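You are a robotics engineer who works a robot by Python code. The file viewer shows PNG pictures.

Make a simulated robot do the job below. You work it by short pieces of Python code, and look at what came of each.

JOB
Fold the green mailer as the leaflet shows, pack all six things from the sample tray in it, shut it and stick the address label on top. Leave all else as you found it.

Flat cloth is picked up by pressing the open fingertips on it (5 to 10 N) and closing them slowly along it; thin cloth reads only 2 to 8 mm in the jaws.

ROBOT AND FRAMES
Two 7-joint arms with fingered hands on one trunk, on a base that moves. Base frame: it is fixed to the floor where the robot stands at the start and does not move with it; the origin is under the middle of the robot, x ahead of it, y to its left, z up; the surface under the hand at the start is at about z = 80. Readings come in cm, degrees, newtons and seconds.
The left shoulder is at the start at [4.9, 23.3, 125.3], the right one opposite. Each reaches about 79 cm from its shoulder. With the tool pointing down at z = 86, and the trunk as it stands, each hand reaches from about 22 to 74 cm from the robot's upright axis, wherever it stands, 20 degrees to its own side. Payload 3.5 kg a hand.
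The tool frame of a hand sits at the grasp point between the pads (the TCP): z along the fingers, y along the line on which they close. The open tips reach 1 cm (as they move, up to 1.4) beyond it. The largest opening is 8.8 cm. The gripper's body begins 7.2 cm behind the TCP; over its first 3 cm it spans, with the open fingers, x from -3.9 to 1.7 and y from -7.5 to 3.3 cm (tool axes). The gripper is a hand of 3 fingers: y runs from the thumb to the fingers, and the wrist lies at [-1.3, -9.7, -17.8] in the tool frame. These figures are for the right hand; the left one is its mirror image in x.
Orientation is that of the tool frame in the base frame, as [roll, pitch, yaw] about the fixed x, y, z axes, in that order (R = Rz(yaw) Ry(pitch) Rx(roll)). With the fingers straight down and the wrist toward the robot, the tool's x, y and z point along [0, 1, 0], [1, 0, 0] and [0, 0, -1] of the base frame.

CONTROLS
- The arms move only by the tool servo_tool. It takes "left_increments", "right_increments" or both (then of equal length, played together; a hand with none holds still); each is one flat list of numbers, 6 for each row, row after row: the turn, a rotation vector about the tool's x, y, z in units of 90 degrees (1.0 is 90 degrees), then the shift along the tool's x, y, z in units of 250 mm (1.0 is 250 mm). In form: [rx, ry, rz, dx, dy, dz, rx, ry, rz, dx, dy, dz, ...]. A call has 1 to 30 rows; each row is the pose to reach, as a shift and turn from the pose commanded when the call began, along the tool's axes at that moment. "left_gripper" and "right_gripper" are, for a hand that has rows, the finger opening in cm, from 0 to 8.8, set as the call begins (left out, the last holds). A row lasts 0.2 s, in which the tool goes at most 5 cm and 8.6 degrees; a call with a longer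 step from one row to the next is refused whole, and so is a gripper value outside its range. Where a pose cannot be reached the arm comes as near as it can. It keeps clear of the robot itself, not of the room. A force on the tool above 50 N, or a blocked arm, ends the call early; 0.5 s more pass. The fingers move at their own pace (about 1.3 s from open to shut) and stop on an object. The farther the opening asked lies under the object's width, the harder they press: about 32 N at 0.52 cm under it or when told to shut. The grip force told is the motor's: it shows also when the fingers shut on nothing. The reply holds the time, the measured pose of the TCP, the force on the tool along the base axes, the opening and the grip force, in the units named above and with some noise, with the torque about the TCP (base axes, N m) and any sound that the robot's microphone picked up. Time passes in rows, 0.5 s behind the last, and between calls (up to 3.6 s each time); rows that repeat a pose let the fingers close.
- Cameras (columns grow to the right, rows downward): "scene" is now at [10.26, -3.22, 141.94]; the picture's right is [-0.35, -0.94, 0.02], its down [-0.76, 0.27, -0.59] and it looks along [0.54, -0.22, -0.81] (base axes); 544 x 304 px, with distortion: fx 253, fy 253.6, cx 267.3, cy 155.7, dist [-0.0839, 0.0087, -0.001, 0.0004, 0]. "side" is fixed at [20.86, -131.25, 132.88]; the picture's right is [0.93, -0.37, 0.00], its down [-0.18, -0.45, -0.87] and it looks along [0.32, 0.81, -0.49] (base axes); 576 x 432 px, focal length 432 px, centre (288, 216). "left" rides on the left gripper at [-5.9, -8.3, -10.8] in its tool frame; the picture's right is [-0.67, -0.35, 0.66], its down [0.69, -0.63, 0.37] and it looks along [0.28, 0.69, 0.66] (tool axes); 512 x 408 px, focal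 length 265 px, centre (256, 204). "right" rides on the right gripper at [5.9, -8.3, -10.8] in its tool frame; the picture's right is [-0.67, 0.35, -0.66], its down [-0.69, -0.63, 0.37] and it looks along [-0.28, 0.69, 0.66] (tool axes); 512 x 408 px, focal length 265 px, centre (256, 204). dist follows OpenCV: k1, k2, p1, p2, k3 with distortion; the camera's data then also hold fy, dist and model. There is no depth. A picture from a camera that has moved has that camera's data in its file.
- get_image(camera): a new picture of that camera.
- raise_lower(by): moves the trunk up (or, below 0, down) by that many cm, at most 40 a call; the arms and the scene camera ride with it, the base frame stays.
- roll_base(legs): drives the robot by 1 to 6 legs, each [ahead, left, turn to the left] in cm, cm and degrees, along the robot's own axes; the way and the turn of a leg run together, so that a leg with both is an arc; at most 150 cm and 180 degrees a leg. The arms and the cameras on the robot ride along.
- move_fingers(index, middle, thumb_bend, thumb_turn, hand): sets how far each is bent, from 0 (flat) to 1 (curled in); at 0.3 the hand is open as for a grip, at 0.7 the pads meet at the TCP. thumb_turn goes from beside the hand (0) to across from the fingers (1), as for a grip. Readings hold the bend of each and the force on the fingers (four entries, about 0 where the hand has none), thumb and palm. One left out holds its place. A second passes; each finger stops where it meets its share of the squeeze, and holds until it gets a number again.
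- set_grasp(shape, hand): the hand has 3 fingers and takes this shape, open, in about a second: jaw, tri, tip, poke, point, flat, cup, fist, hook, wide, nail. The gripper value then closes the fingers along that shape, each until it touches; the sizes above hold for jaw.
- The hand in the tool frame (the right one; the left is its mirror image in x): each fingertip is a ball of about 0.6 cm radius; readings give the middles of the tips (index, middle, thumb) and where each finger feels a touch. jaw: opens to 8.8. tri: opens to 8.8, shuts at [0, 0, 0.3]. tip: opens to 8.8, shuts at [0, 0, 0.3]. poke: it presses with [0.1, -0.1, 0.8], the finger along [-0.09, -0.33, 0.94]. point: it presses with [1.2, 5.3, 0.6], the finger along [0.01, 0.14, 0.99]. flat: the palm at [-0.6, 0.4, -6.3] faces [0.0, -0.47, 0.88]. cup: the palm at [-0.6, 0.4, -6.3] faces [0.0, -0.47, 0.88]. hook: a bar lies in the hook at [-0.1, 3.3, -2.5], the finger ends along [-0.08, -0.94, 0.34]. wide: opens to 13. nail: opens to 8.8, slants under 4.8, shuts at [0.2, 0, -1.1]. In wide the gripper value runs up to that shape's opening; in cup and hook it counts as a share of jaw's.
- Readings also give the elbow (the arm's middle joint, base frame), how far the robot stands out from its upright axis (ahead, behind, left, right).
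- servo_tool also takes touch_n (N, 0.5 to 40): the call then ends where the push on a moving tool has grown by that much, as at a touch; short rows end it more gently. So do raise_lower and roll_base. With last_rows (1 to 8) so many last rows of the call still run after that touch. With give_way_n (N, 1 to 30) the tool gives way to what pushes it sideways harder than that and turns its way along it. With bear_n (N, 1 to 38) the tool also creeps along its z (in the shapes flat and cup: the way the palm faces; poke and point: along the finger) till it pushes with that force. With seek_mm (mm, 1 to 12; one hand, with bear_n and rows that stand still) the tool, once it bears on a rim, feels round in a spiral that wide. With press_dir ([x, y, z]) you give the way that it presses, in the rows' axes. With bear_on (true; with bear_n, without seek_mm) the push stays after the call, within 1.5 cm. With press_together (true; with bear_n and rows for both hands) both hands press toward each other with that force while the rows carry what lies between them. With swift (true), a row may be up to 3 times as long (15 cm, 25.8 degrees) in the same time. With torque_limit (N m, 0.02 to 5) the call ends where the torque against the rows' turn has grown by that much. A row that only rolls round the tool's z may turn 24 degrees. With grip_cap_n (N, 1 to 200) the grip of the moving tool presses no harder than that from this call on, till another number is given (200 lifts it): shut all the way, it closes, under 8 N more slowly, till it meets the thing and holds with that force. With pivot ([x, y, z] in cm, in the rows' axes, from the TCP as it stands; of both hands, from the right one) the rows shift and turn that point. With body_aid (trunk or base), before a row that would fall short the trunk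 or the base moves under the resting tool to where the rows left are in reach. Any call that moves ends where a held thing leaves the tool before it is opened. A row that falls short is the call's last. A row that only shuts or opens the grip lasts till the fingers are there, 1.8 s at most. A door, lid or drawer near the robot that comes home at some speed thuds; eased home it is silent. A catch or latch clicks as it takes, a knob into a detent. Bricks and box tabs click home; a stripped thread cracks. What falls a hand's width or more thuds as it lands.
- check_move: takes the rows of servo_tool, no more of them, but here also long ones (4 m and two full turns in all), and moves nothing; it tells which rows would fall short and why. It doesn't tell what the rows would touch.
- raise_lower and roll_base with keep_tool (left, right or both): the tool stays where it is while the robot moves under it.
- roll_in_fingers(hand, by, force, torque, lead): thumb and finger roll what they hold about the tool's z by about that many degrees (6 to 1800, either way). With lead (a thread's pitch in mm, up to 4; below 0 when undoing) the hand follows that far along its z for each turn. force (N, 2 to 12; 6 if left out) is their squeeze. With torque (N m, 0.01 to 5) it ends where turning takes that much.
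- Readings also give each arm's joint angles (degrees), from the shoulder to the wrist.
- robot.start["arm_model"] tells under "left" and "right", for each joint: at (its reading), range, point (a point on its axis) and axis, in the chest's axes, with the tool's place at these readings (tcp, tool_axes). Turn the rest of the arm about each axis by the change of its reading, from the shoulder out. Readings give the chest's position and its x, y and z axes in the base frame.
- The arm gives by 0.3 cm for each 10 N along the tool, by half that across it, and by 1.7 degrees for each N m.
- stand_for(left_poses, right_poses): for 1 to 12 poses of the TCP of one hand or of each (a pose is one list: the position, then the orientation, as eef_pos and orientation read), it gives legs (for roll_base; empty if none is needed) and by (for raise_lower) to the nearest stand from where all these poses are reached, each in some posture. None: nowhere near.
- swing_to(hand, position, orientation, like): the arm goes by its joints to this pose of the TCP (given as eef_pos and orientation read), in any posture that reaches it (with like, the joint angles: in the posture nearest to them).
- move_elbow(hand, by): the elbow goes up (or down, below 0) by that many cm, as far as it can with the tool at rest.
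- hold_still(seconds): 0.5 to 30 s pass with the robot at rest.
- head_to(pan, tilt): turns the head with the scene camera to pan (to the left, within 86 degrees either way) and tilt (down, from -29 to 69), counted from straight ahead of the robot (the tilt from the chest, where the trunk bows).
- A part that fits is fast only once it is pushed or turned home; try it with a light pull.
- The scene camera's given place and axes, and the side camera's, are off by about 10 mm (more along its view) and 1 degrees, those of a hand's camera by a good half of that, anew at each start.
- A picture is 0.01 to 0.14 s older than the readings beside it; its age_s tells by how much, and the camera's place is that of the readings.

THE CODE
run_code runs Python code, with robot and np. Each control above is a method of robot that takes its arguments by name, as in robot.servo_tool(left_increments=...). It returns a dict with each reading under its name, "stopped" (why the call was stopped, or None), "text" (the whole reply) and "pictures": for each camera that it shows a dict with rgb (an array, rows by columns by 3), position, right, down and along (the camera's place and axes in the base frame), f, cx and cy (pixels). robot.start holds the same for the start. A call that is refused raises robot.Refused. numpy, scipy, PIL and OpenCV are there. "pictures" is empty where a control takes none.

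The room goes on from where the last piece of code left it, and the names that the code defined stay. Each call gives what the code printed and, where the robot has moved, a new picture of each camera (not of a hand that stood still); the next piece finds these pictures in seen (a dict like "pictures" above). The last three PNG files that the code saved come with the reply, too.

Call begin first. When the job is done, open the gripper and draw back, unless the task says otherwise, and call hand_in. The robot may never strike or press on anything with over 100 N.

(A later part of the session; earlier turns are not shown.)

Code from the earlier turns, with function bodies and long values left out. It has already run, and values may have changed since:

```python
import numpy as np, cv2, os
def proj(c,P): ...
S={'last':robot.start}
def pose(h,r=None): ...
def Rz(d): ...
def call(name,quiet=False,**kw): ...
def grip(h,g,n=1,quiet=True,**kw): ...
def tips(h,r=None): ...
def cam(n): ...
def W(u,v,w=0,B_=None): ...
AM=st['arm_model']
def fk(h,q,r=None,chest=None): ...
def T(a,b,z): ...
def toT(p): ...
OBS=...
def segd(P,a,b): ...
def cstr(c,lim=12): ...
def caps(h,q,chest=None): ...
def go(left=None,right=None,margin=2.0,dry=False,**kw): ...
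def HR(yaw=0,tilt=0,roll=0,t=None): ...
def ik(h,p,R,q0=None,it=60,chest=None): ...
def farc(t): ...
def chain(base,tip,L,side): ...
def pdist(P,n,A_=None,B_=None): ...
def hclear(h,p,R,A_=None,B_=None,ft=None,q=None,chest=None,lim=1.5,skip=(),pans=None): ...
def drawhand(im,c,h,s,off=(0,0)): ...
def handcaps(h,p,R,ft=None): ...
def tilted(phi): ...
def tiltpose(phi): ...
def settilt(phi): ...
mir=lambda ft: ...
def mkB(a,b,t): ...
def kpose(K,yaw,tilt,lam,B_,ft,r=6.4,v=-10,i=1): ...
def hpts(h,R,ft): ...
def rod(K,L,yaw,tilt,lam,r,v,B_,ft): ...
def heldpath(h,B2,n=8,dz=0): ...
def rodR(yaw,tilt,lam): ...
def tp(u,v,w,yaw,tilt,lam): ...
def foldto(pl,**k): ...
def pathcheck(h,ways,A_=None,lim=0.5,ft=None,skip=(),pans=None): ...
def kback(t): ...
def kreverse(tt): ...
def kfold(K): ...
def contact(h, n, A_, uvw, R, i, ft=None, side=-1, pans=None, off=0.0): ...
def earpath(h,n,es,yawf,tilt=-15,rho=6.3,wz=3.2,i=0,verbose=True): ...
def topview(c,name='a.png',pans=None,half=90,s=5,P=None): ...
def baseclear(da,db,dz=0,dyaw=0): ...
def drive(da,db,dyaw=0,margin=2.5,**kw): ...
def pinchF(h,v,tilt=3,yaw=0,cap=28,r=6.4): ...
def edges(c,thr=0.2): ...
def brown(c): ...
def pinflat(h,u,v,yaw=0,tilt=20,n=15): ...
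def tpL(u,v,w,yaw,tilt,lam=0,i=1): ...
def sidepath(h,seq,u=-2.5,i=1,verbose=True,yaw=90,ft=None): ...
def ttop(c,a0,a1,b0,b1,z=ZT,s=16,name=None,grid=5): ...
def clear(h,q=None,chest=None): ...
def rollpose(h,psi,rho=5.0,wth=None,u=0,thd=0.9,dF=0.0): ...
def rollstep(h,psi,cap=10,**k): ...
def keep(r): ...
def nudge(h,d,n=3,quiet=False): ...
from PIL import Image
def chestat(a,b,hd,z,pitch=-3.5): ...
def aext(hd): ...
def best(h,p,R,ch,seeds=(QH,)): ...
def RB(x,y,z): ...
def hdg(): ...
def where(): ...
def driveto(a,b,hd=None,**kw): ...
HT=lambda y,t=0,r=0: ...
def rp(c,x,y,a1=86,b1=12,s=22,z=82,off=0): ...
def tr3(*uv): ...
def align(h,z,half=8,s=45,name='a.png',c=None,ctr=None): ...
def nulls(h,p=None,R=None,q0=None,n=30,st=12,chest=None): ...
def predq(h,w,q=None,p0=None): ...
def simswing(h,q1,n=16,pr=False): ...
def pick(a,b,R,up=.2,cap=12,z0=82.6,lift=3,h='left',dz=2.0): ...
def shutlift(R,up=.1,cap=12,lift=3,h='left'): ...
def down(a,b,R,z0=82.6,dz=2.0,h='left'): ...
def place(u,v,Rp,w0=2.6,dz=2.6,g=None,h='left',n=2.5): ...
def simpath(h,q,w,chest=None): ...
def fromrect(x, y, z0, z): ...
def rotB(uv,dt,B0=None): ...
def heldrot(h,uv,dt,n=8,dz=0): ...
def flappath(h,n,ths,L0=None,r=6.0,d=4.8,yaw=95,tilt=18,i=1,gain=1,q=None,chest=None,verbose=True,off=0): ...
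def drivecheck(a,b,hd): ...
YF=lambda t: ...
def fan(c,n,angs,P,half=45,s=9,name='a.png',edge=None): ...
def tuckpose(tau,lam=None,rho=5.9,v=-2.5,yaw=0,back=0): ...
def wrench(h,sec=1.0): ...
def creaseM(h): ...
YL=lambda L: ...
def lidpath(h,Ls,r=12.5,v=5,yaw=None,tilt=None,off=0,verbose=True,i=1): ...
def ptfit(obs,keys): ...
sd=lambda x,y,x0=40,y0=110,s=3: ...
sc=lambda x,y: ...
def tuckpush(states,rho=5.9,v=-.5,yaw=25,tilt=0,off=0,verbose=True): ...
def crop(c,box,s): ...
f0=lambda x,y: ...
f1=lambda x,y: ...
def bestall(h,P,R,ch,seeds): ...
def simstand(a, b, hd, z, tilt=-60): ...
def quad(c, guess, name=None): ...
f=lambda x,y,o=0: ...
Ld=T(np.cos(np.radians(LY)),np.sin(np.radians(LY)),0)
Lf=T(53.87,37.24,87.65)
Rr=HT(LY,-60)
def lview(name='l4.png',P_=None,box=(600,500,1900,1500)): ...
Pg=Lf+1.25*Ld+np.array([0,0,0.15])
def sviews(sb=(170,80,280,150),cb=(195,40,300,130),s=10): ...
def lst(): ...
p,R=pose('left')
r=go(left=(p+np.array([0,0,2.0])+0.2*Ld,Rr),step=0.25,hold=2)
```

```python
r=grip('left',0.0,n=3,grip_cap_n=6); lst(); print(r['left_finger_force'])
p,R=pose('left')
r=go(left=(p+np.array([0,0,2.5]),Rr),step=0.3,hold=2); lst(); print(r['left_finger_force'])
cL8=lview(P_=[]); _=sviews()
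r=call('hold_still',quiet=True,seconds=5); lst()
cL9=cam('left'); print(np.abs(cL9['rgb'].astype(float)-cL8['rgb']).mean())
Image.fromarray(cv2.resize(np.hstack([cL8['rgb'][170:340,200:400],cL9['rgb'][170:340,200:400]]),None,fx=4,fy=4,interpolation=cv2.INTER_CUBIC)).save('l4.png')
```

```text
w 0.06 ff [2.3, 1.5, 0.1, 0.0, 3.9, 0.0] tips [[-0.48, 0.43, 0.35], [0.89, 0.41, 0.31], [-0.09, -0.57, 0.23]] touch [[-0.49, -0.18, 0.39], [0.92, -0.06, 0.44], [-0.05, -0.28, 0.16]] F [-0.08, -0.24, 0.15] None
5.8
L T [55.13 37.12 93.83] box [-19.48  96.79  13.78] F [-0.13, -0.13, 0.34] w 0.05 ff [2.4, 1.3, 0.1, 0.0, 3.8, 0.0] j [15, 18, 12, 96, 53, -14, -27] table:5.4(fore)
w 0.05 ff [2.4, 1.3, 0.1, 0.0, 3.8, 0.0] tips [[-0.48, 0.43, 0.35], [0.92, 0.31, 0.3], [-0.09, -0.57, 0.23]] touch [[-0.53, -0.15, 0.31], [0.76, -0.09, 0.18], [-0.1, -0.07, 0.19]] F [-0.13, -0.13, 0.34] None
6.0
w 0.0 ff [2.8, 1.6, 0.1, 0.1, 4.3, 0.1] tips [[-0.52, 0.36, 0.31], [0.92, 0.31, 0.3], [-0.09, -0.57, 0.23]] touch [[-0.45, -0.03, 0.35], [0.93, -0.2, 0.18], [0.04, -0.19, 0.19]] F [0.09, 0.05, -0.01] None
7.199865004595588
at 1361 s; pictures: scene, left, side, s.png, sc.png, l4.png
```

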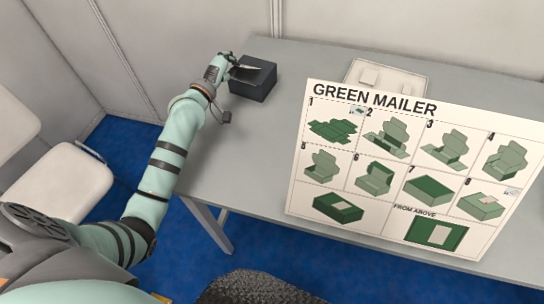

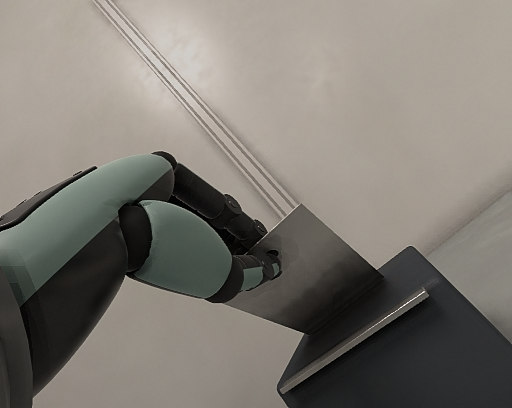

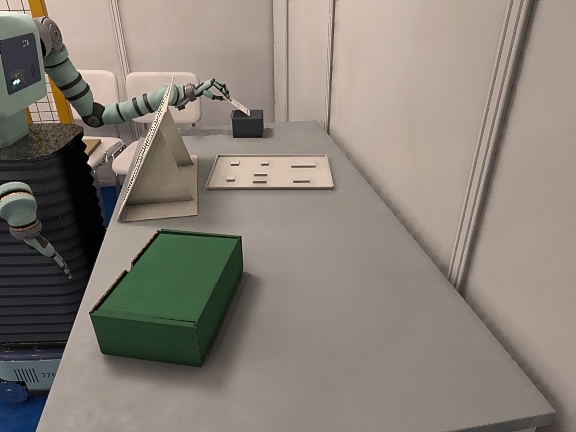

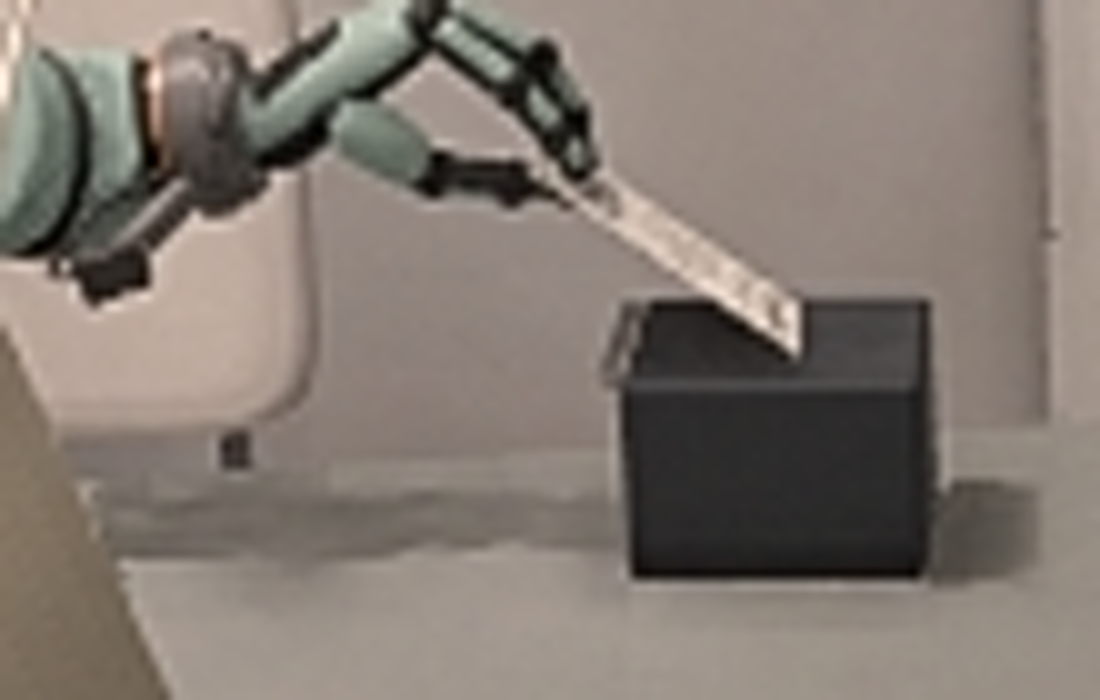

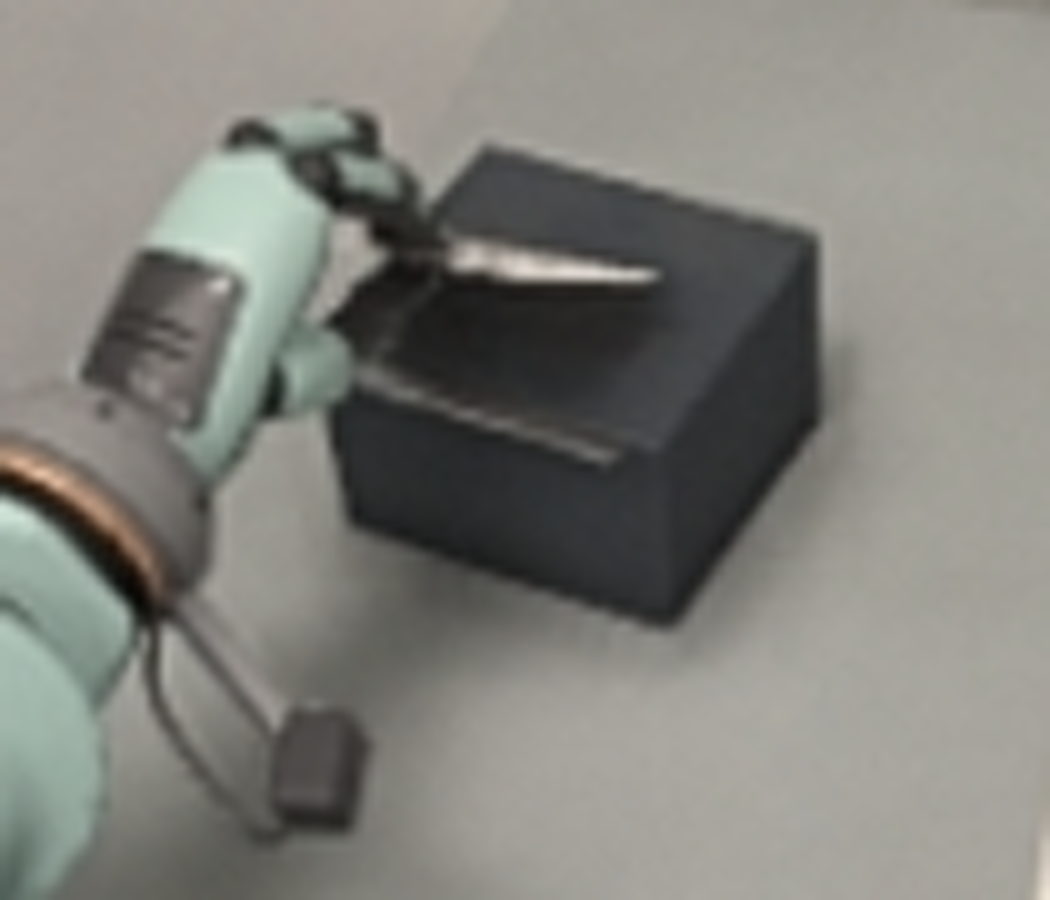

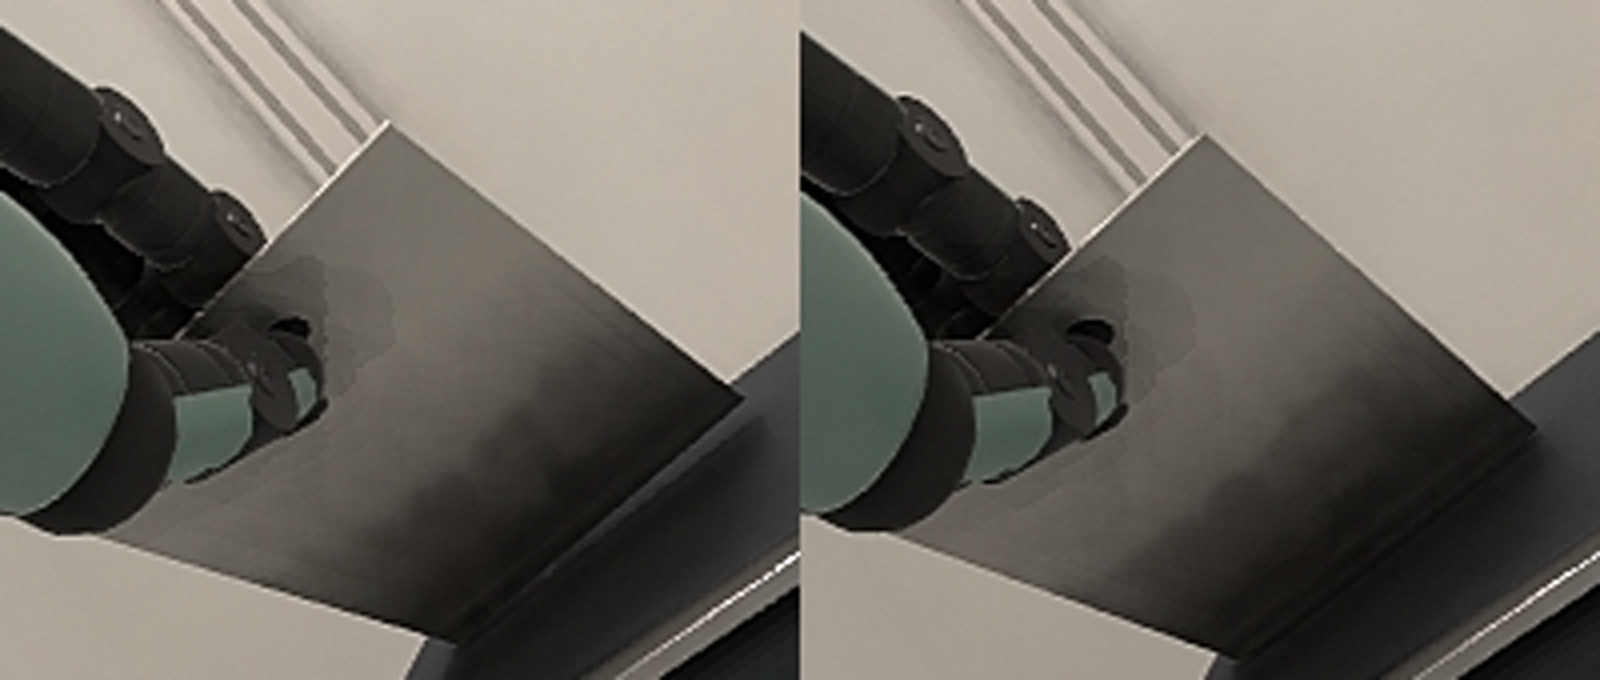

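```python
LW,LL=7.55,11.4
from scipy.optimize import least_squares
from scipy.spatial.transform import Rotation as Rot
def labcorners(x):
    # label pose in tool frame: x[:3] front-edge middle, x[3:] rotvec; order FL,FR,BR,BL (left hand: tool +x = left)
    Rl=Rot.from_rotvec(x[3:]).as_matrix(); return x[:3]+np.array([[LW/2,0,0],[-LW/2,0,0],[-LW/2,0,LL],[LW/2,0,LL]])@Rl.T
p,R=pose('left')
r=go(left=(p+np.array([0,0,2.0]),Rr),step=0.4,hold=1); lst()
ims=[];cs=[]
for k in range(4):
    c=cam('left'); cs.append(c); ims.append(cv2.resize(c['rgb'][180:370,200:410],None,fx=4,fy=4,interpolation=cv2.INTER_CUBIC)); print(S['last']['time_s']); lst()
    if k<3: call('hold_still',quiet=True,seconds=4)
Image.fromarray(np.vstack([np.hstack(ims[:2]),np.hstack(ims[2:])])).save('l4.png')
_=sviews(sb=(170,65,280,150))
```

```text
L T [55.21 37.05 95.71] box [-19.37  96.75  15.66] F [0.3, 0.1, -0.2] w 0.0 ff [2.7, 1.4, 0.0, 0.0, 4.2, 0.0] j [16, 17, 14, 98, 52, -18, -24] table:5.7(fore)
w 0.0 ff [2.7, 1.4, 0.0, 0.0, 4.2, 0.0] tips [[-0.52, 0.36, 0.31], [0.92, 0.31, 0.3], [0.01, -0.62, 0.21]] touch [[-0.48, -0.1, 0.29], [0.85, -0.12, 0.32], [0.02, -0.28, 0.22]] F [0.3, 0.1, -0.2] None
1362.7
w 0.0 ff [2.7, 1.4, 0.0, 0.0, 4.2, 0.0] tips [[-0.52, 0.36, 0.31], [0.92, 0.31, 0.3], [0.01, -0.62, 0.21]] touch [[-0.48, -0.1, 0.29], [0.85, -0.12, 0.32], [0.02, -0.28, 0.22]] F [0.3, 0.1, -0.2] None
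1366.7
w 0.0 ff [2.8, 1.4, 0.0, 0.0, 4.2, 0.0] tips [[-0.52, 0.36, 0.31], [0.92, 0.31, 0.3], [0.01, -0.62, 0.21]] touch [[-0.48, -0.14, 0.31], [0.95, -0.16, 0.31], [0.04, -0.21, 0.18]] F [0.14, 0.07, -0.07] None
1370.7
w 0.0 ff [3.4, 1.9, 0.0, 0.0, 5.2, 0.0] tips [[-0.63, 0.32, 0.25], [0.92, 0.31, 0.3], [-0.12, -0.59, 0.14]] touch [[-0.63, -0.11, 0.32], [0.9, -0.21, 0.2], [-0.06, -0.18, 0.22]] F [0.07, 0.0, -0.11] None
1374.7
w 0.0 ff [3.5, 1.5, 0.0, 0.1, 4.9, 0.0] tips [[-0.63, 0.32, 0.25], [1.09, 0.35, 0.45], [-0.12, -0.59, 0.14]] touch [[-0.59, -0.03, 0.31], [0.91, -0.23, 0.3], [-0.12, -0.23, 0.29]] F [-0.1, 0.05, 0.09] None
at 1375 s; pictures: scene, left, side, l4.png, s.png, sc.png
```

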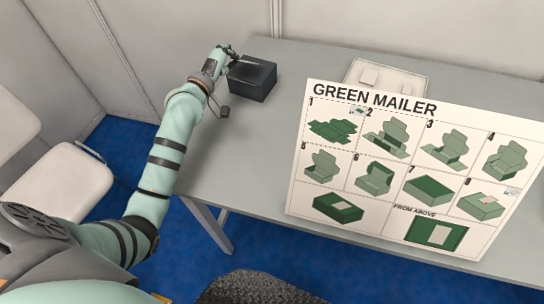

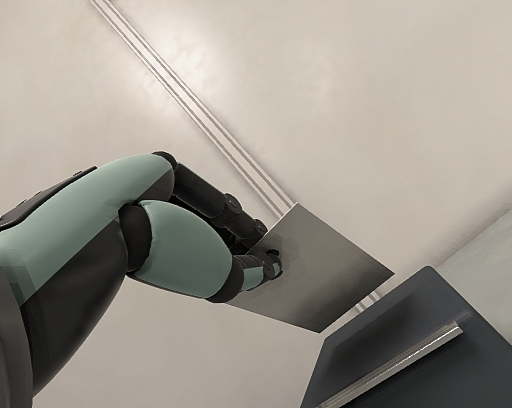

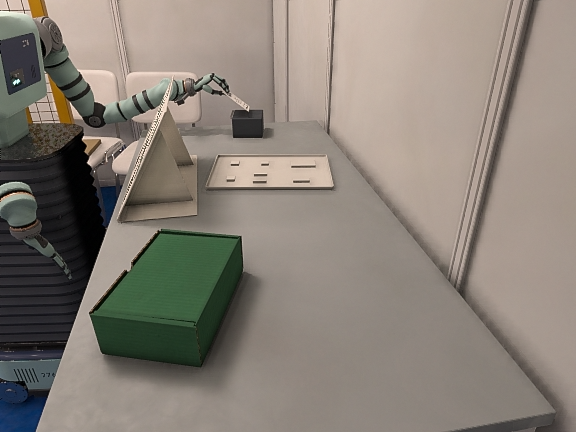

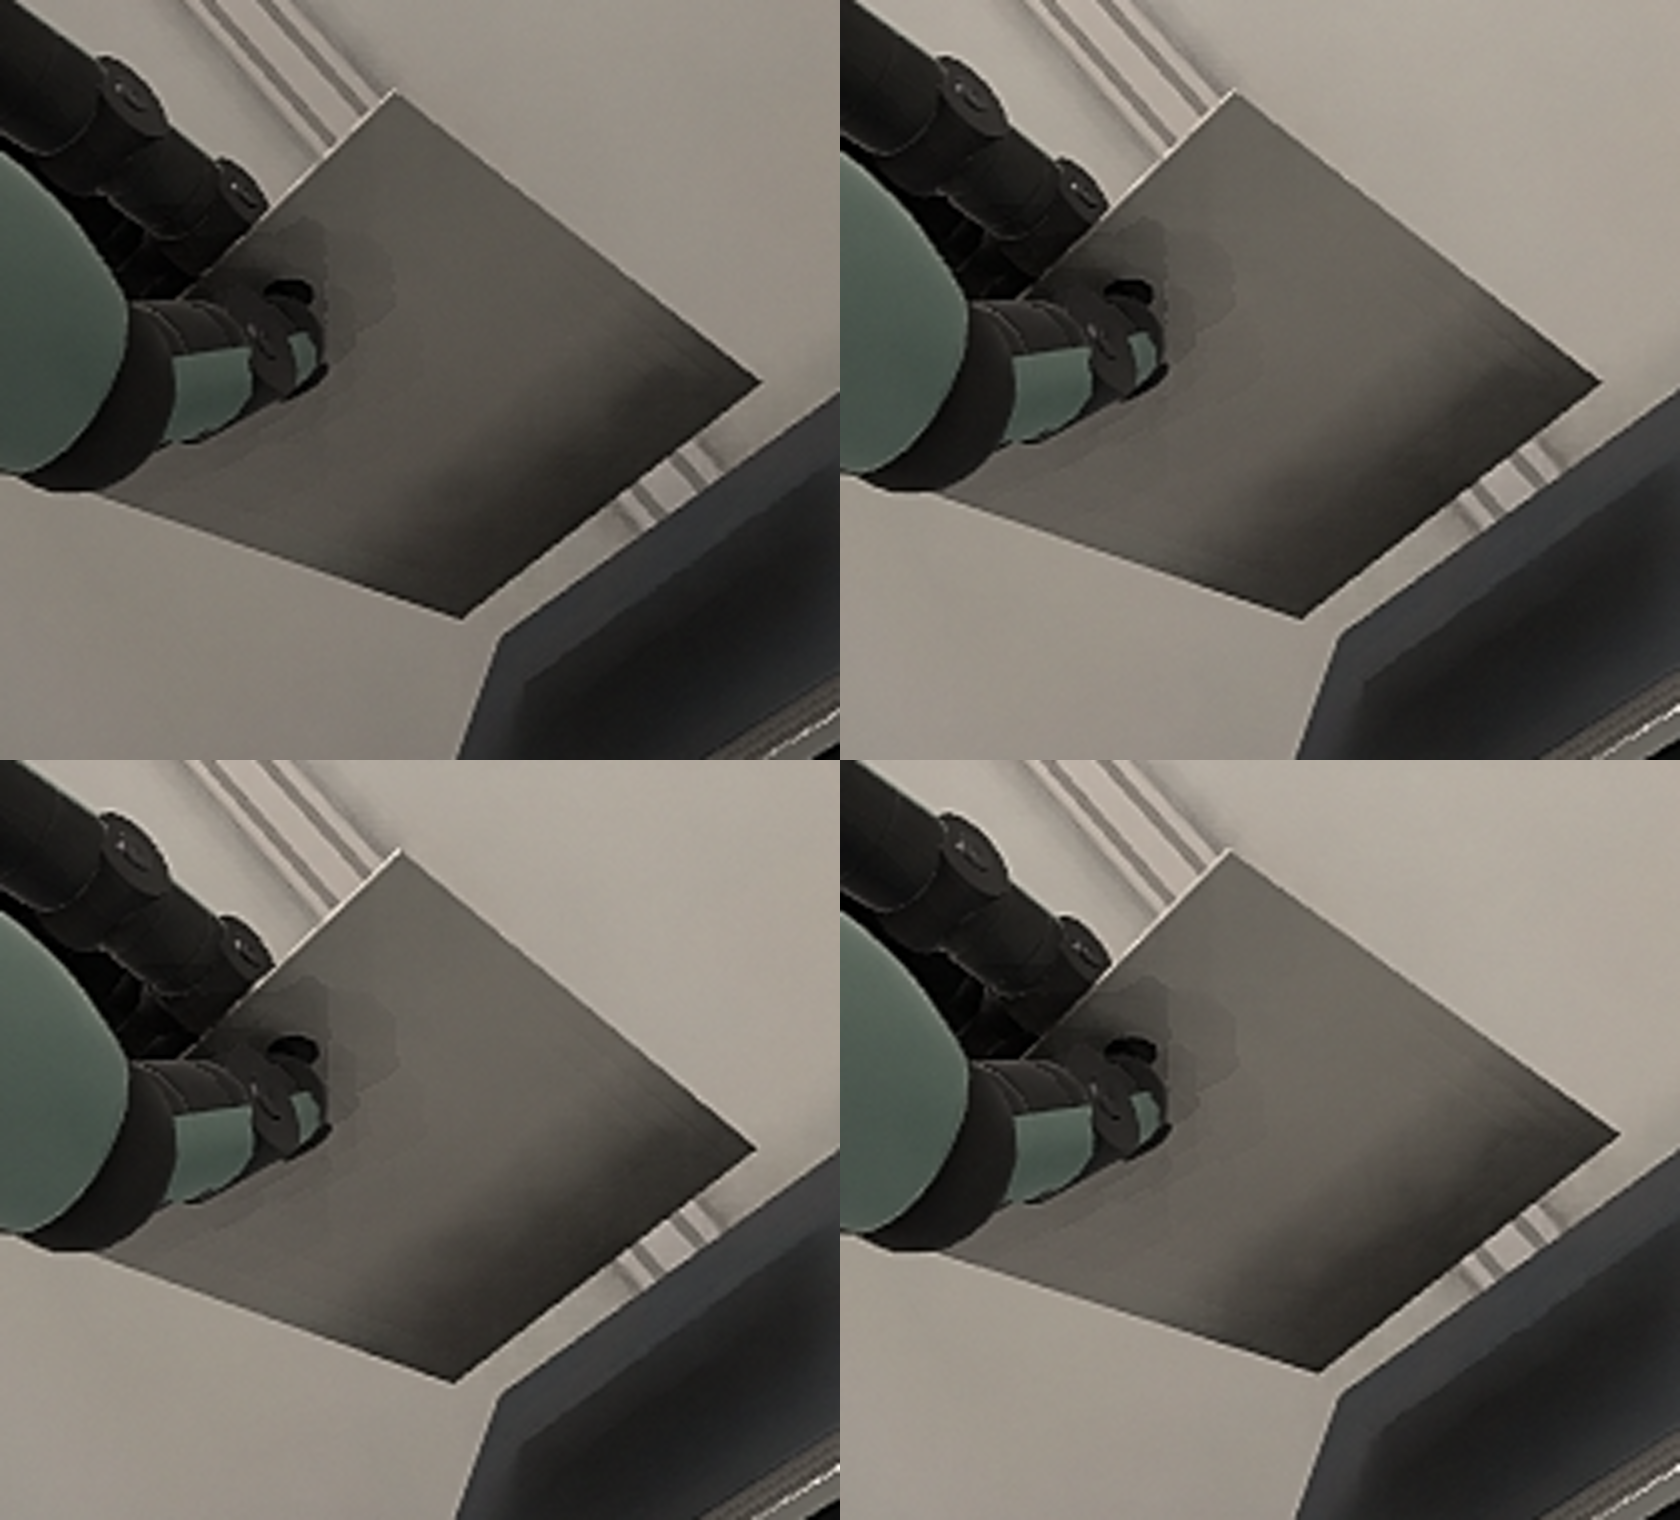

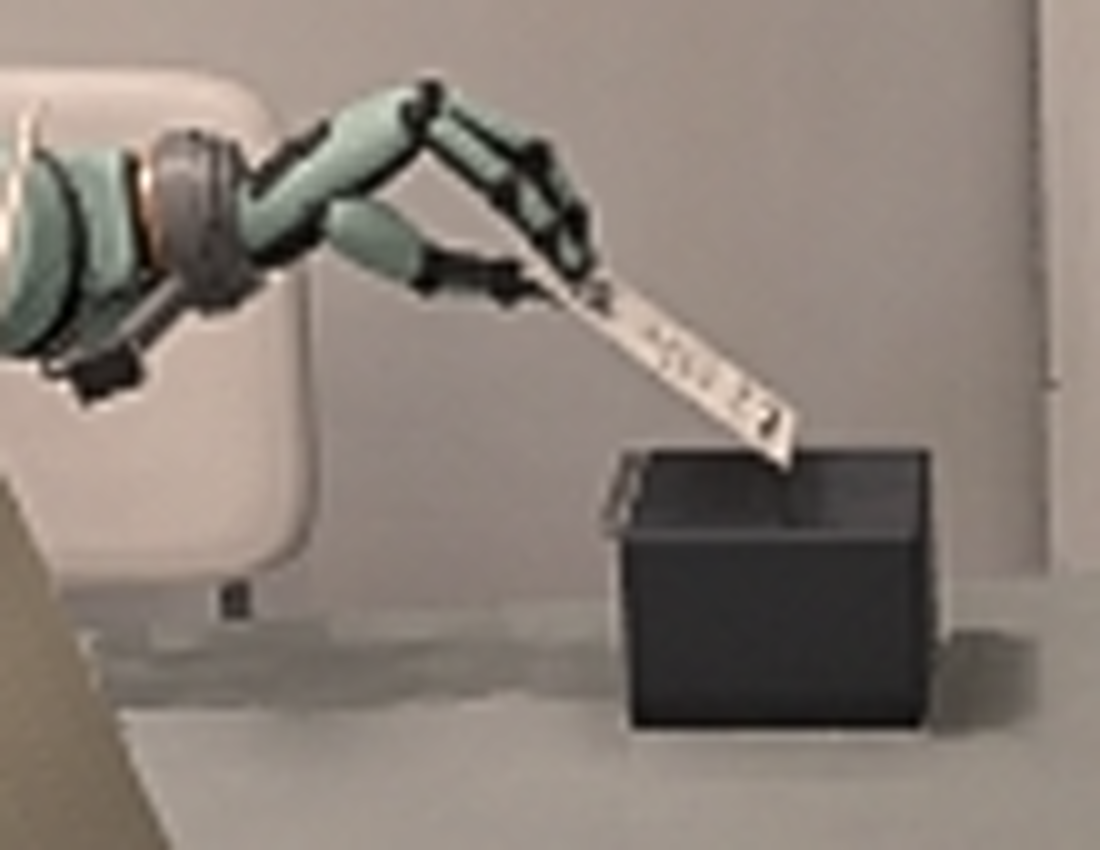

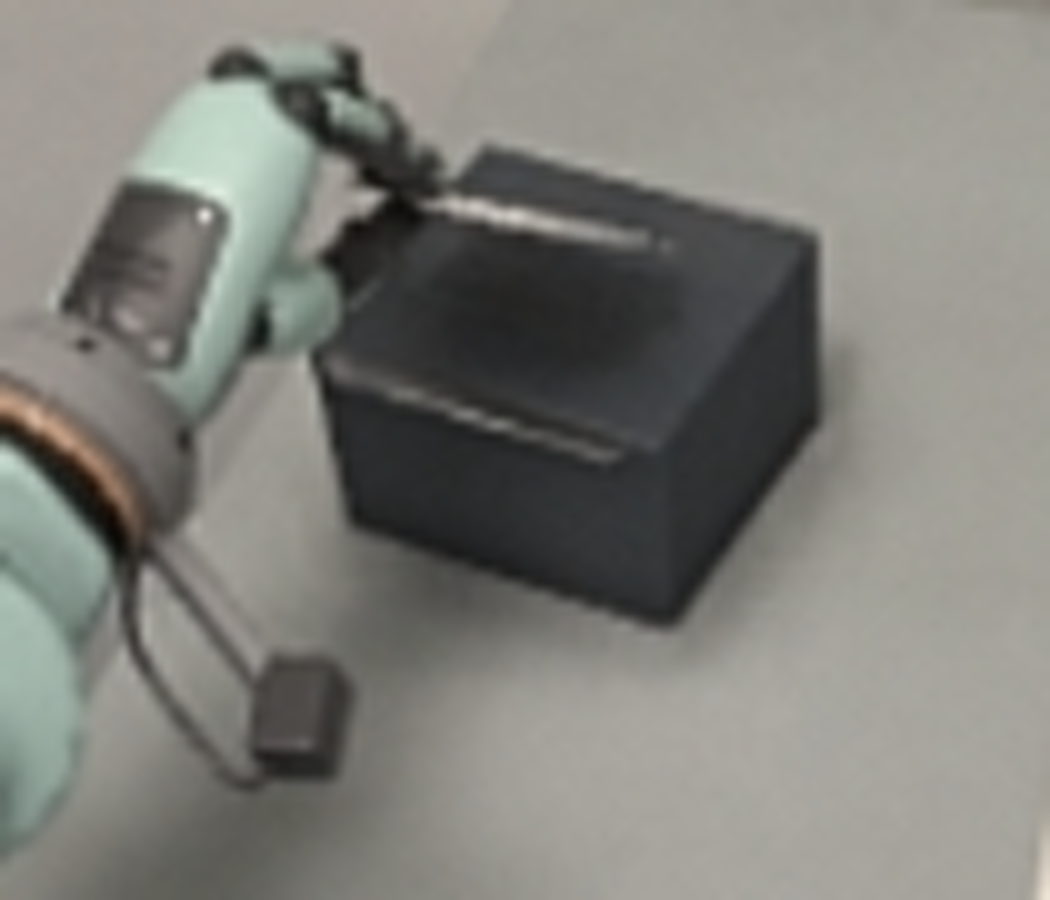

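```python
def fitlab(c,FR,BR,BL,le,fe,x0=None,pr=True):
    p,R=pose('left')
    def res(x):
        C=labcorners(x); U=np.array([proj(c,p+R@q) for q in C]); 
        def ld(a,b,q): d=(b-a)/np.linalg.norm(b-a); return d[0]*(q-a)[1]-d[1]*(q-a)[0]
        Rl=Rot.from_rotvec(x[3:]).as_matrix(); pinch=np.array([0.05,-0.15,0.25])
        return np.r_[U[1]-FR,U[2]-BR,U[3]-BL,ld(U[0],U[3],np.array(le)),ld(U[0],U[1],np.array(fe)),5*(Rl[:,1]@(pinch-x[:3]))]
    s=least_squares(res,[0,0,-1.2,0.1,0,0] if x0 is None else x0)
    if pr: print('label in tool',s.x[:3].round(2),np.degrees(s.x[3:]).round(1),'res',s.fun.round(1))
    return s.x
XL=fitlab(cs[-1],(297.2,201.7),(394.7,273.2),(319.4,332.7),(225.2,302.7),(245.2,254.2))
p,R=pose('left'); print(toT(p+labcorners(XL)@R.T).round(1))
grip('left',0.0,n=1,grip_cap_n=5); lst()
w=[(T(54,37,101),Rr),(T(42,35,103),Rr)]
print(go(left=w,dry=True))
r=go(left=w,step=1.2,hold=1); lst()
print(toT(np.array(r['left_elbow'])), r['stands out'])
```

```text
label in tool [-0.08  0.14 -1.12] [ 8.3 -0.6 -1.5] res [ 0.1  0.   0.1 -0.1 -0.1 -0.  -0.2  0.1 -0.4]
[[54.9 40.8 96.2]
 [53.7 33.4 96.5]
 [62.6 31.8 89.4]
 [63.7 39.3 89.2]]
w 0.0 ff [3.4, 1.5, 0.0, 0.0, 5.0, 0.0] tips [[-0.63, 0.32, 0.25], [1.09, 0.35, 0.45], [-0.12, -0.59, 0.14]] touch [[-0.57, -0.09, 0.3], [0.82, -0.2, 0.2], [-0.12, -0.23, 0.29]] F [-0.12, -0.1, 0.19] None
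DRY left ikerr 0.0 [  3   3  21 135  45 -45  -8] table:6.1(fore) mutual 37.4
[]
L T [ 42.07  35.02 103.03] box [-31.04  90.36  22.98] F [0.0, -1.1, 0.2] w 0.0 ff [2.7, 1.5, 0.1, 0.1, 4.3, 0.1] j [1, 11, 17, 134, 38, -40, 2] 
w 0.0 ff [2.7, 1.5, 0.1, 0.1, 4.3, 0.1] tips [[-0.46, 0.25, 0.32], [0.91, 0.37, 0.28], [-0.09, -0.7, 0.2]] touch [[-0.52, -0.17, 0.34], [0.93, -0.16, 0.2], [-0.17, -0.13, 0.21]] F [0.0, -1.1, 0.2] None
[-0.87 40.27 86.88] [49.1, 24.5, 38.3, 38.9]
at 1379 s; pictures: scene, left, side
```

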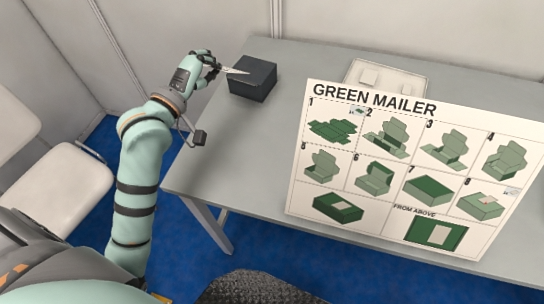

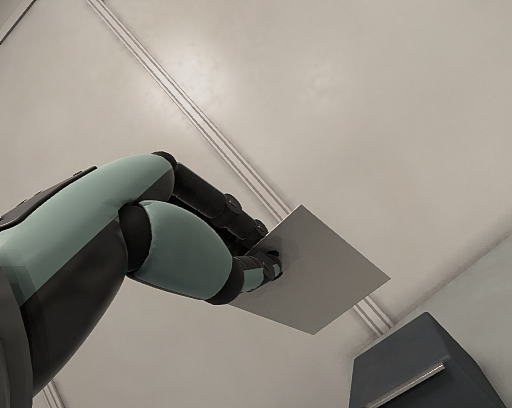

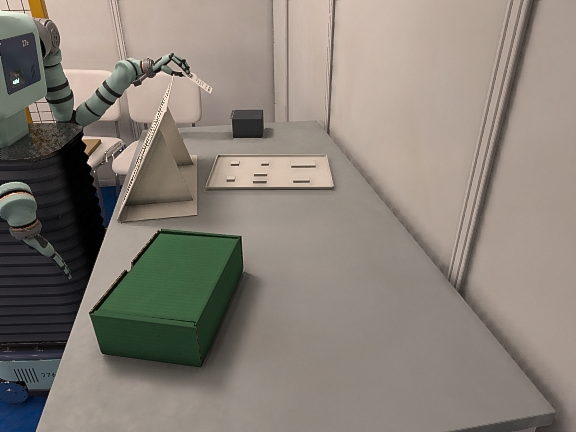

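```python
LIDW=7.9; V0=-1.9
qL0=np.array(S['last']['left_joint angles']); qR0=np.array(S['last']['right_joint angles'])
rngs=np.random.default_rng(0)
def mut(qa,qb,ch):
    m=(99,)
    for k,a,b,r in caps('left',qa,ch):
        P=np.linspace(a,b,5)
        for k2,a2,b2,r2 in caps('right',qb,ch): m=min(m,(round(float(segd(P,a2,b2).min()-r-r2),1),k,k2))
    return m
ftR=np.array(S['last']['right_fingertips'])
def evalstand(a,b,hd,z,ry=45,rt=0):
    ch=chestat(a,b,hd,z); Rl=HR(0,-58)
    # left: ride along, then go
    w=[(W(-4,V0,LIDW+14),Rl),(W(-2.3,V0,LIDW+6.4),Rl),(W(-4.3,V0,LIDW+1.3),Rl)]
    q,em,cl,j6,jm=simpath('left',qL0,w,ch)
    Rq=HR(ry,rt); P=W(4.3,V0,LIDW+.6)-Rq@ftR[:2].mean(0)
    best=None
    rg_=np.array(AM['right']['range'])
    qq,e=ik('right',P,Rq,np.array([20,40,-10,100,0,-20,0.]),chest=ch)
    out=[]
    if e<.3:
        for k,q2 in nulls('right',P,Rq,qq,n=10,st=10,chest=ch):
            c=clear('right',q2,ch); out.append((round(min(c['post'][0],c['cab'][0],c['wall'][0],10),1),int(np.minimum(q2-rg_[:,0],rg_[:,1]-q2).min()),q2.astype(int).tolist(),mut(q,q2,ch)))
    out=[o for o in out if o[1]>8]
    print((a,b,hd,z,ry,rt),'L',q.astype(int),em,cl,j6,jm,cstr(clear('left',q,ch),8),'\n      R',round(e,1),max(out) if out else None)
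for st in [(-20,-54,-20,116.5),(-16,-54,-20,116.5),(-14,-54,-10,116.5),(-14,-54,-25,116.5)]:
    for ry,rt in ((30,0),(50,0)): evalstand(*st,ry,rt)
```

```text
(-20, -54, -20, 116.5, 30, 0) L [  2 -17  -3 101 -18  -7   3] 0.0 11.9 7 4 table:5.5(cam) 
      R 0.0 (10, 40, [82, 17, -83, 69, 69, -57, 67], (1.4, 'palm', 'cam'))
(-20, -54, -20, 116.5, 50, 0) L [  2 -17  -3 101 -18  -7   3] 0.0 11.9 7 4 table:5.5(cam) 
      R 0.0 (10, 44, [88, 21, -95, 61, 99, -36, 21], (5.5, 'palm', 'cam'))
(-16, -54, -20, 116.5, 30, 0) L [ -5 -19  -8 107 -22  -6   4] 0.0 9.4 6 2 table:5.5(cam) 
      R 0.0 (10, 45, [77, 22, -79, 82, 64, -65, 75], (1.4, 'palm', 'cam'))
(-16, -54, -20, 116.5, 50, 0) L [ -5 -19  -8 107 -22  -6   4] 0.0 9.4 6 2 table:5.5(cam) 
      R 0.0 (10, 50, [86, 27, -94, 77, 83, -38, 38], (5.5, 'palm', 'cam'))
(-14, -54, -10, 116.5, 30, 0) L [ -4 -20 -17 102 -28  -5   9] 0.0 6.7 5 2 table:5.5(cam) 
      R 0.0 (10, 44, [64, 35, -69, 99, 59, -79, 84], (1.4, 'palm', 'cam'))
(-14, -54, -10, 116.5, 50, 0) L [ -4 -20 -17 102 -28  -5   9] 0.0 6.7 5 2 table:5.5(cam) 
      R 0.0 (10, 48, [82, 45, -93, 95, 68, -42, 58], (5.5, 'palm', 'cam'))
(-14, -54, -25, 116.5, 30, 0) L [-12 -20  -8 113 -25  -4   6] 0.0 10.5 4 2 table:5.5(cam) 
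      R 0.0 (10, 41, [79, 18, -81, 82, 64, -64, 75], (1.4, 'palm', 'cam'))
(-14, -54, -25, 116.5, 50, 0) L [-12 -20  -8 113 -25  -4   6] 0.0 10.5 4 2 table:5.5(cam) 
      R 0.0 (10, 46, [88, 23, -95, 77, 84, -37, 37], (5.5, 'palm', 'cam'))
at 1379 s; pictures: none, as the robot has not moved
```

```python
for st in [(-18,-54,-20,116.5),(-20,-54,-30,116.5),(-18,-54,-20,122)]:
    ch=chestat(*st); Rl=HR(0,-58); P=W(-4.3,V0,LIDW+1.3)
    q,e=ik('left',P,Rl,np.array([0,0,-3,101,-18,-17,3.]),chest=ch); print(st,e)
    for k,q2 in nulls('left',P,Rl,q,n=14,st=14,chest=ch):
        if k>=-2 and k%2==0: print('  ',k,q2.astype(int),toT(fk('left',q2,chest=ch)[0][3]).round(0),cstr(clear('left',q2,ch),14))
```

```text
(-18, -54, -20, 116.5) 0.0004608261115678096
   -2 [ -1 -15  -7 104 -39  -8  26] [ -9. -41.  87.] table:5.5(cam)
   0 [ -1 -18  -5 104 -21  -6   5] [ -9. -42.  88.] table:5.5(cam)
   2 [ -1 -20  -4 104  -2  -6 -15] [-10. -43.  88.] table:5.5(cam)
   4 [ -1 -22  -2 104  16  -6 -35] [-10. -43.  88.] table:5.5(cam)
(-20, -54, -30, 116.5) 0.0047289450191779075
   -2 [ -3 -13   0 109 -37  -9  28] [ -9. -41.  87.] table:5.5(cam)
   0 [ -2 -16   3 109 -19  -8   7] [ -9. -42.  87.] table:5.5(cam)
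   2 [ -2 -18   4 109  -1  -7 -13] [-10. -43.  88.] table:5.5(cam)
   4 [ -2 -20   6 109  17  -7 -33] [-10. -44.  88.] table:5.5(cam)
   6 [ -2 -23   8 109  34  -8 -51] [-10. -45.  88.] table:5.5(cam)
(-18, -54, -20, 122) 0.001814760814351223
   -2 [ -1 -17  -3  94  -4   5 -16] [ -9. -41.  93.] table:5.5(cam)
   0 [ -1 -19  -1  94 -24   6   2] [ -9. -42.  93.] table:5.5(cam)
   2 [ -1 -21   0  94 -45   7  19] [-10. -43.  94.] table:5.5(cam)
at 1379 s; pictures: none, as the robot has not moved
```

```python
for st in [(-18,-54,-20,116.5),(-22,-54,-20,116.5),(-20,-54,-30,116.5)]:
    ch=chestat(*st); Rl=HR(0,-58); P=W(-4.3,V0,LIDW+1.3); print(st)
    for j2 in (-5,5,15,25,35,45):
        q,e=ik('left',P,Rl,np.array([0,j2,-j2,105,-80,-20-j2/2,90.]),chest=ch)
        print('  ',round(e,1),q.astype(int),toT(fk('left',q,chest=ch)[0][3]).round(0),cstr(clear('left',q,ch),20))
```

```text
(-18, -54, -20, 116.5)
   0.0 [  1  -3 -16 104 -60 -21  64] [ -6. -36.  86.] table:5.5(cam)
   0.0 [  2   0 -19 104 -61 -24  69] [ -5. -35.  86.] table:5.5(cam)
   0.0 [  4   3 -22 104 -60 -29  74] [ -3. -33.  86.] leaflet:19.8(fore) table:5.5(cam)
   0.0 [  5   7 -25 105 -59 -34  79] [ -2. -31.  86.] leaflet:18.3(fore) table:5.5(cam)
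   0.0 [  8  11 -29 105 -56 -40  85] [  0. -30.  87.] leaflet:16.6(fore) table:5.5(cam)
   0.0 [ 10  16 -33 105 -54 -46  90] [  2. -28.  88.] leaflet:15.0(fore) table:5.5(cam)
(-22, -54, -20, 116.5)
   0.0 [  8  -1 -13  98 -58 -20  65] [ -6. -36.  87.] table:5.5(cam)
   0.0 [  9   0 -15  98 -58 -23  70] [ -5. -35.  87.] table:5.5(cam)
   0.0 [ 10   4 -18  98 -58 -27  75] [ -4. -34.  87.] table:5.5(cam)
   0.0 [ 11   8 -22  98 -57 -32  81] [ -3. -32.  87.] leaflet:18.9(fore) table:5.5(cam)
   0.0 [ 13  13 -26  98 -55 -38  86] [ -1. -31.  88.] leaflet:17.4(fore) table:5.5(cam)
   0.0 [ 15  17 -31  98 -52 -43  92] [  1. -29.  88.] leaflet:15.9(fore) table:5.5(cam)
(-20, -54, -30, 116.5)
   0.0 [ -2   0  -8 109 -58 -22  65] [ -5. -35.  86.] table:5.5(cam)
   0.0 [ -1   2 -10 109 -59 -26  70] [ -4. -34.  86.] table:5.5(cam)
   0.0 [  0   6 -14 109 -58 -31  76] [ -3. -33.  86.] leaflet:19.3(fore) table:5.5(cam)
   0.0 [  0  12 -17 109 -57 -37  82] [ -1. -31.  87.] leaflet:17.5(fore) table:5.5(cam)
   0.0 [  2  17 -22 110 -55 -43  88] [  1. -29.  87.] leaflet:15.7(fore) table:5.5(cam)
   0.0 [  4  23 -26 110 -52 -50  94] [  3. -28.  88.] leaflet:14.0(fore) table:5.5(cam)
at 1379 s; pictures: none, as the robot has not moved
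```

```python
w=[(T(42,35,120),Rr)]
bad=go(left=w,dry=True); print(bad)
r=go(left=w,step=1.5,hold=1); lst()
def labpts():
    p,R=pose('left'); C=p+labcorners(XL)@R.T
    return np.vstack([np.linspace(C[i],C[(i+1)%4],6) for i in range(4)])
def routecheck(route):
    a0,b0,h0=where(); r=S['last']; c=np.array(r['robot x, y, heading']); o=np.r_[c[:2],0]; out={}; prev=np.array([a0,b0,h0]); LP=labpts()
    for nx in route:
        nx=np.array(nx,float)
        for f in np.linspace(0,1,int(np.abs(nx-prev).max()/3)+2):
            a,b,hd=prev+f*(nx-prev); Rr_=Rz(hd-h0); d=T(a-a0,b-b0,0)
            ch=(o+Rr_@(np.array(r['chest position'])-o)+d,Rr_@np.array(r['chest axes']).T)
            for h in('left','right'):
                for k,v in clear(h,chest=ch).items():
                    if (h,k) not in out or v[0]<out[(h,k)][0]: out[(h,k)]=(round(v[0],1),v[1],int(a),int(b))
            L=o+(LP-o)@Rr_.T+d; v=np.linalg.norm(L[:,None]-OBS['leaflet'][None],axis=2).min()
            if 'label' not in out or v<out['label'][0]: out['label']=(round(v,1),int(a),int(b))
        prev=nx
    return {k:v for k,v in out.items() if v[0]<25}
print(routecheck([(-20,6,-7.8),(-28,-2,-7.8),(-28,-54,-7.8),(-19,-54,-20)]))
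```

```text
DRY left ikerr 0.0 [ 18  57  16 141  38 -68  63]  mutual 37.4
[]
L T [ 42.04  35.   120.1 ] box [-31.05  90.33  40.05] F [0.4, -0.1, 0.2] w 0.0 ff [3.0, 1.4, 0.0, 0.0, 4.4, 0.1] j [29, 28, 25, 142, 51, -85, 36] 
w 0.0 ff [3.0, 1.4, 0.0, 0.0, 4.4, 0.1] tips [[-0.46, 0.25, 0.32], [0.95, 0.26, 0.38], [-0.12, -0.64, 0.37]] touch [[-0.41, -0.14, 0.29], [0.82, -0.18, 0.3], [-0.06, -0.18, 0.36]] F [0.4, -0.1, 0.2] None
{('left', 'leaflet'): (10.6, 'upper', -19, -54), ('left', 'fence'): (22.3, 'upper', -20, 6), ('left', 'table'): (10.0, 'upper', -9, 10), ('right', 'leaflet'): (15.7, 'wrist', -9, 10), ('right', 'post'): (21.2, 'wrist', -19, -54), ('right', 'table'): (13.5, 'palm', -9, 10), 'label': (np.float64(8.2), -26, -54)}
at 1382 s; pictures: scene, left, side
```

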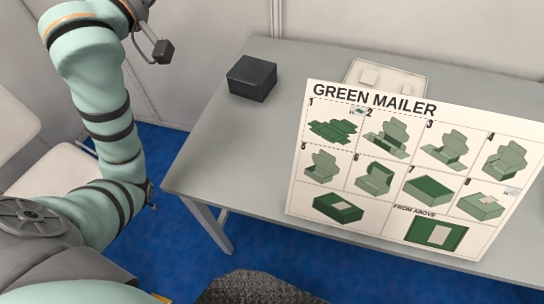

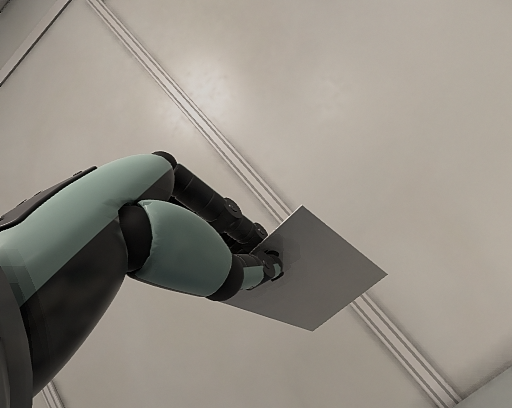

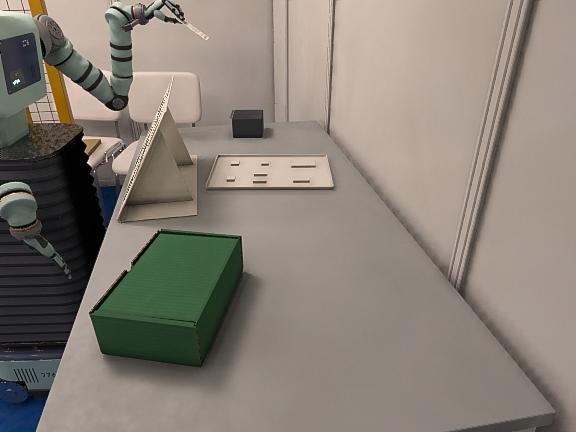

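```python
def autolab(c=None,x0=None,name='l4.png'):
    c=c or cam('left'); p,R=pose('left'); x=XL.copy() if x0 is None else x0
    g=cv2.GaussianBlur(c['rgb'].astype(np.float32),(0,0),0.6); from scipy.ndimage import map_coordinates as mc
    for it,rng_ in enumerate((9,4,2.5)):
        U=np.array([proj(c,p+R@q) for q in labcorners(x)]); ctr=U.mean(0); obs=[]
        for i,(t0,t1) in enumerate([(0.68,.95),(.08,.92),(.08,.92),(.05,.55)]):
            a,b=U[i],U[(i+1)%4]; d=(b-a)/np.linalg.norm(b-a); n=np.array([-d[1],d[0]]); n*=np.sign(n@(a-ctr))
            for t in np.linspace(t0,t1,14):
                q=a+t*(b-a); s=np.arange(-rng_,rng_+.01,.2); v=np.array([mc(g[...,k],[q[1]+s*n[1],q[0]+s*n[0]],order=1) for k in range(3)]); dv=np.linalg.norm(np.gradient(v,axis=1),axis=0); k=dv.argmax()
                if dv[k]>1.5: obs.append((i,q+n*s[k]))
        def res(x):
            U=np.array([proj(c,p+R@q) for q in labcorners(x)]); o=[]
            for i,q in obs:
                a,b=U[i],U[(i+1)%4]; d=(b-a)/np.linalg.norm(b-a); o.append(d[0]*(q-a)[1]-d[1]*(q-a)[0])
            Rl=Rot.from_rotvec(x[3:]).as_matrix(); return np.r_[o,15*(Rl[:,1]@(np.array([0.05,-0.17,0.28])-x[:3]))]
        s=least_squares(res,x,loss='soft_l1',f_scale=.5); x=s.x
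    print('label in tool',x[:3].round(2),np.degrees(x[3:]).round(1),'rms %.2f n %d'%(np.sqrt((s.fun**2).mean()),len(obs)))
    if name:
        im=cv2.resize(c['rgb'],None,fx=4,fy=4,interpolation=cv2.INTER_CUBIC); U=np.array([proj(c,p+R@q) for q in labcorners(x)])
        cv2.polylines(im,[(U*4+1.5).astype(np.int32)],True,(255,0,0),1); Image.fromarray(im[640:1500,700:1800]).save(name)
    return x
XL=autolab(name=None)
driveto(-20,6); lst()
driveto(-28,-3); lst()
XL=autolab()
```

```text
label in tool [ 0.08 -0.07 -0.92] [ 5.9  2.  -1.4] rms 0.17 n 56
robot [-19.74   5.75   0.  ] -7.600000000000001 None
w 0.0 ff [2.9, 1.3, 0.1, 0.2, 4.5, 0.1] tips [[-0.46, 0.25, 0.32], [0.95, 0.26, 0.38], [-0.12, -0.64, 0.37]] touch [[-0.45, -0.18, 0.28], [0.87, -0.19, 0.25], [-0.14, -0.26, 0.28]] F [-0.8, 0.0, -0.5] None
robot [-28.06  -2.57   0.  ] -7.899999999999999 None
w 0.0 ff [3.1, 1.2, 0.0, 0.1, 4.5, 0.0] tips [[-0.56, 0.14, 0.46], [0.9, 0.31, 0.29], [-0.1, -0.65, 0.29]] touch [[-0.51, -0.26, 0.31], [0.94, -0.07, 0.3], [-0.16, -0.13, 0.28]] F [0.0, 0.2, -0.7] None
label in tool [-0.07 -0.05 -1.12] [5.6 2.7 0.3] rms 0.19 n 56
at 1386 s; pictures: scene, right, left, side, l4.png
```

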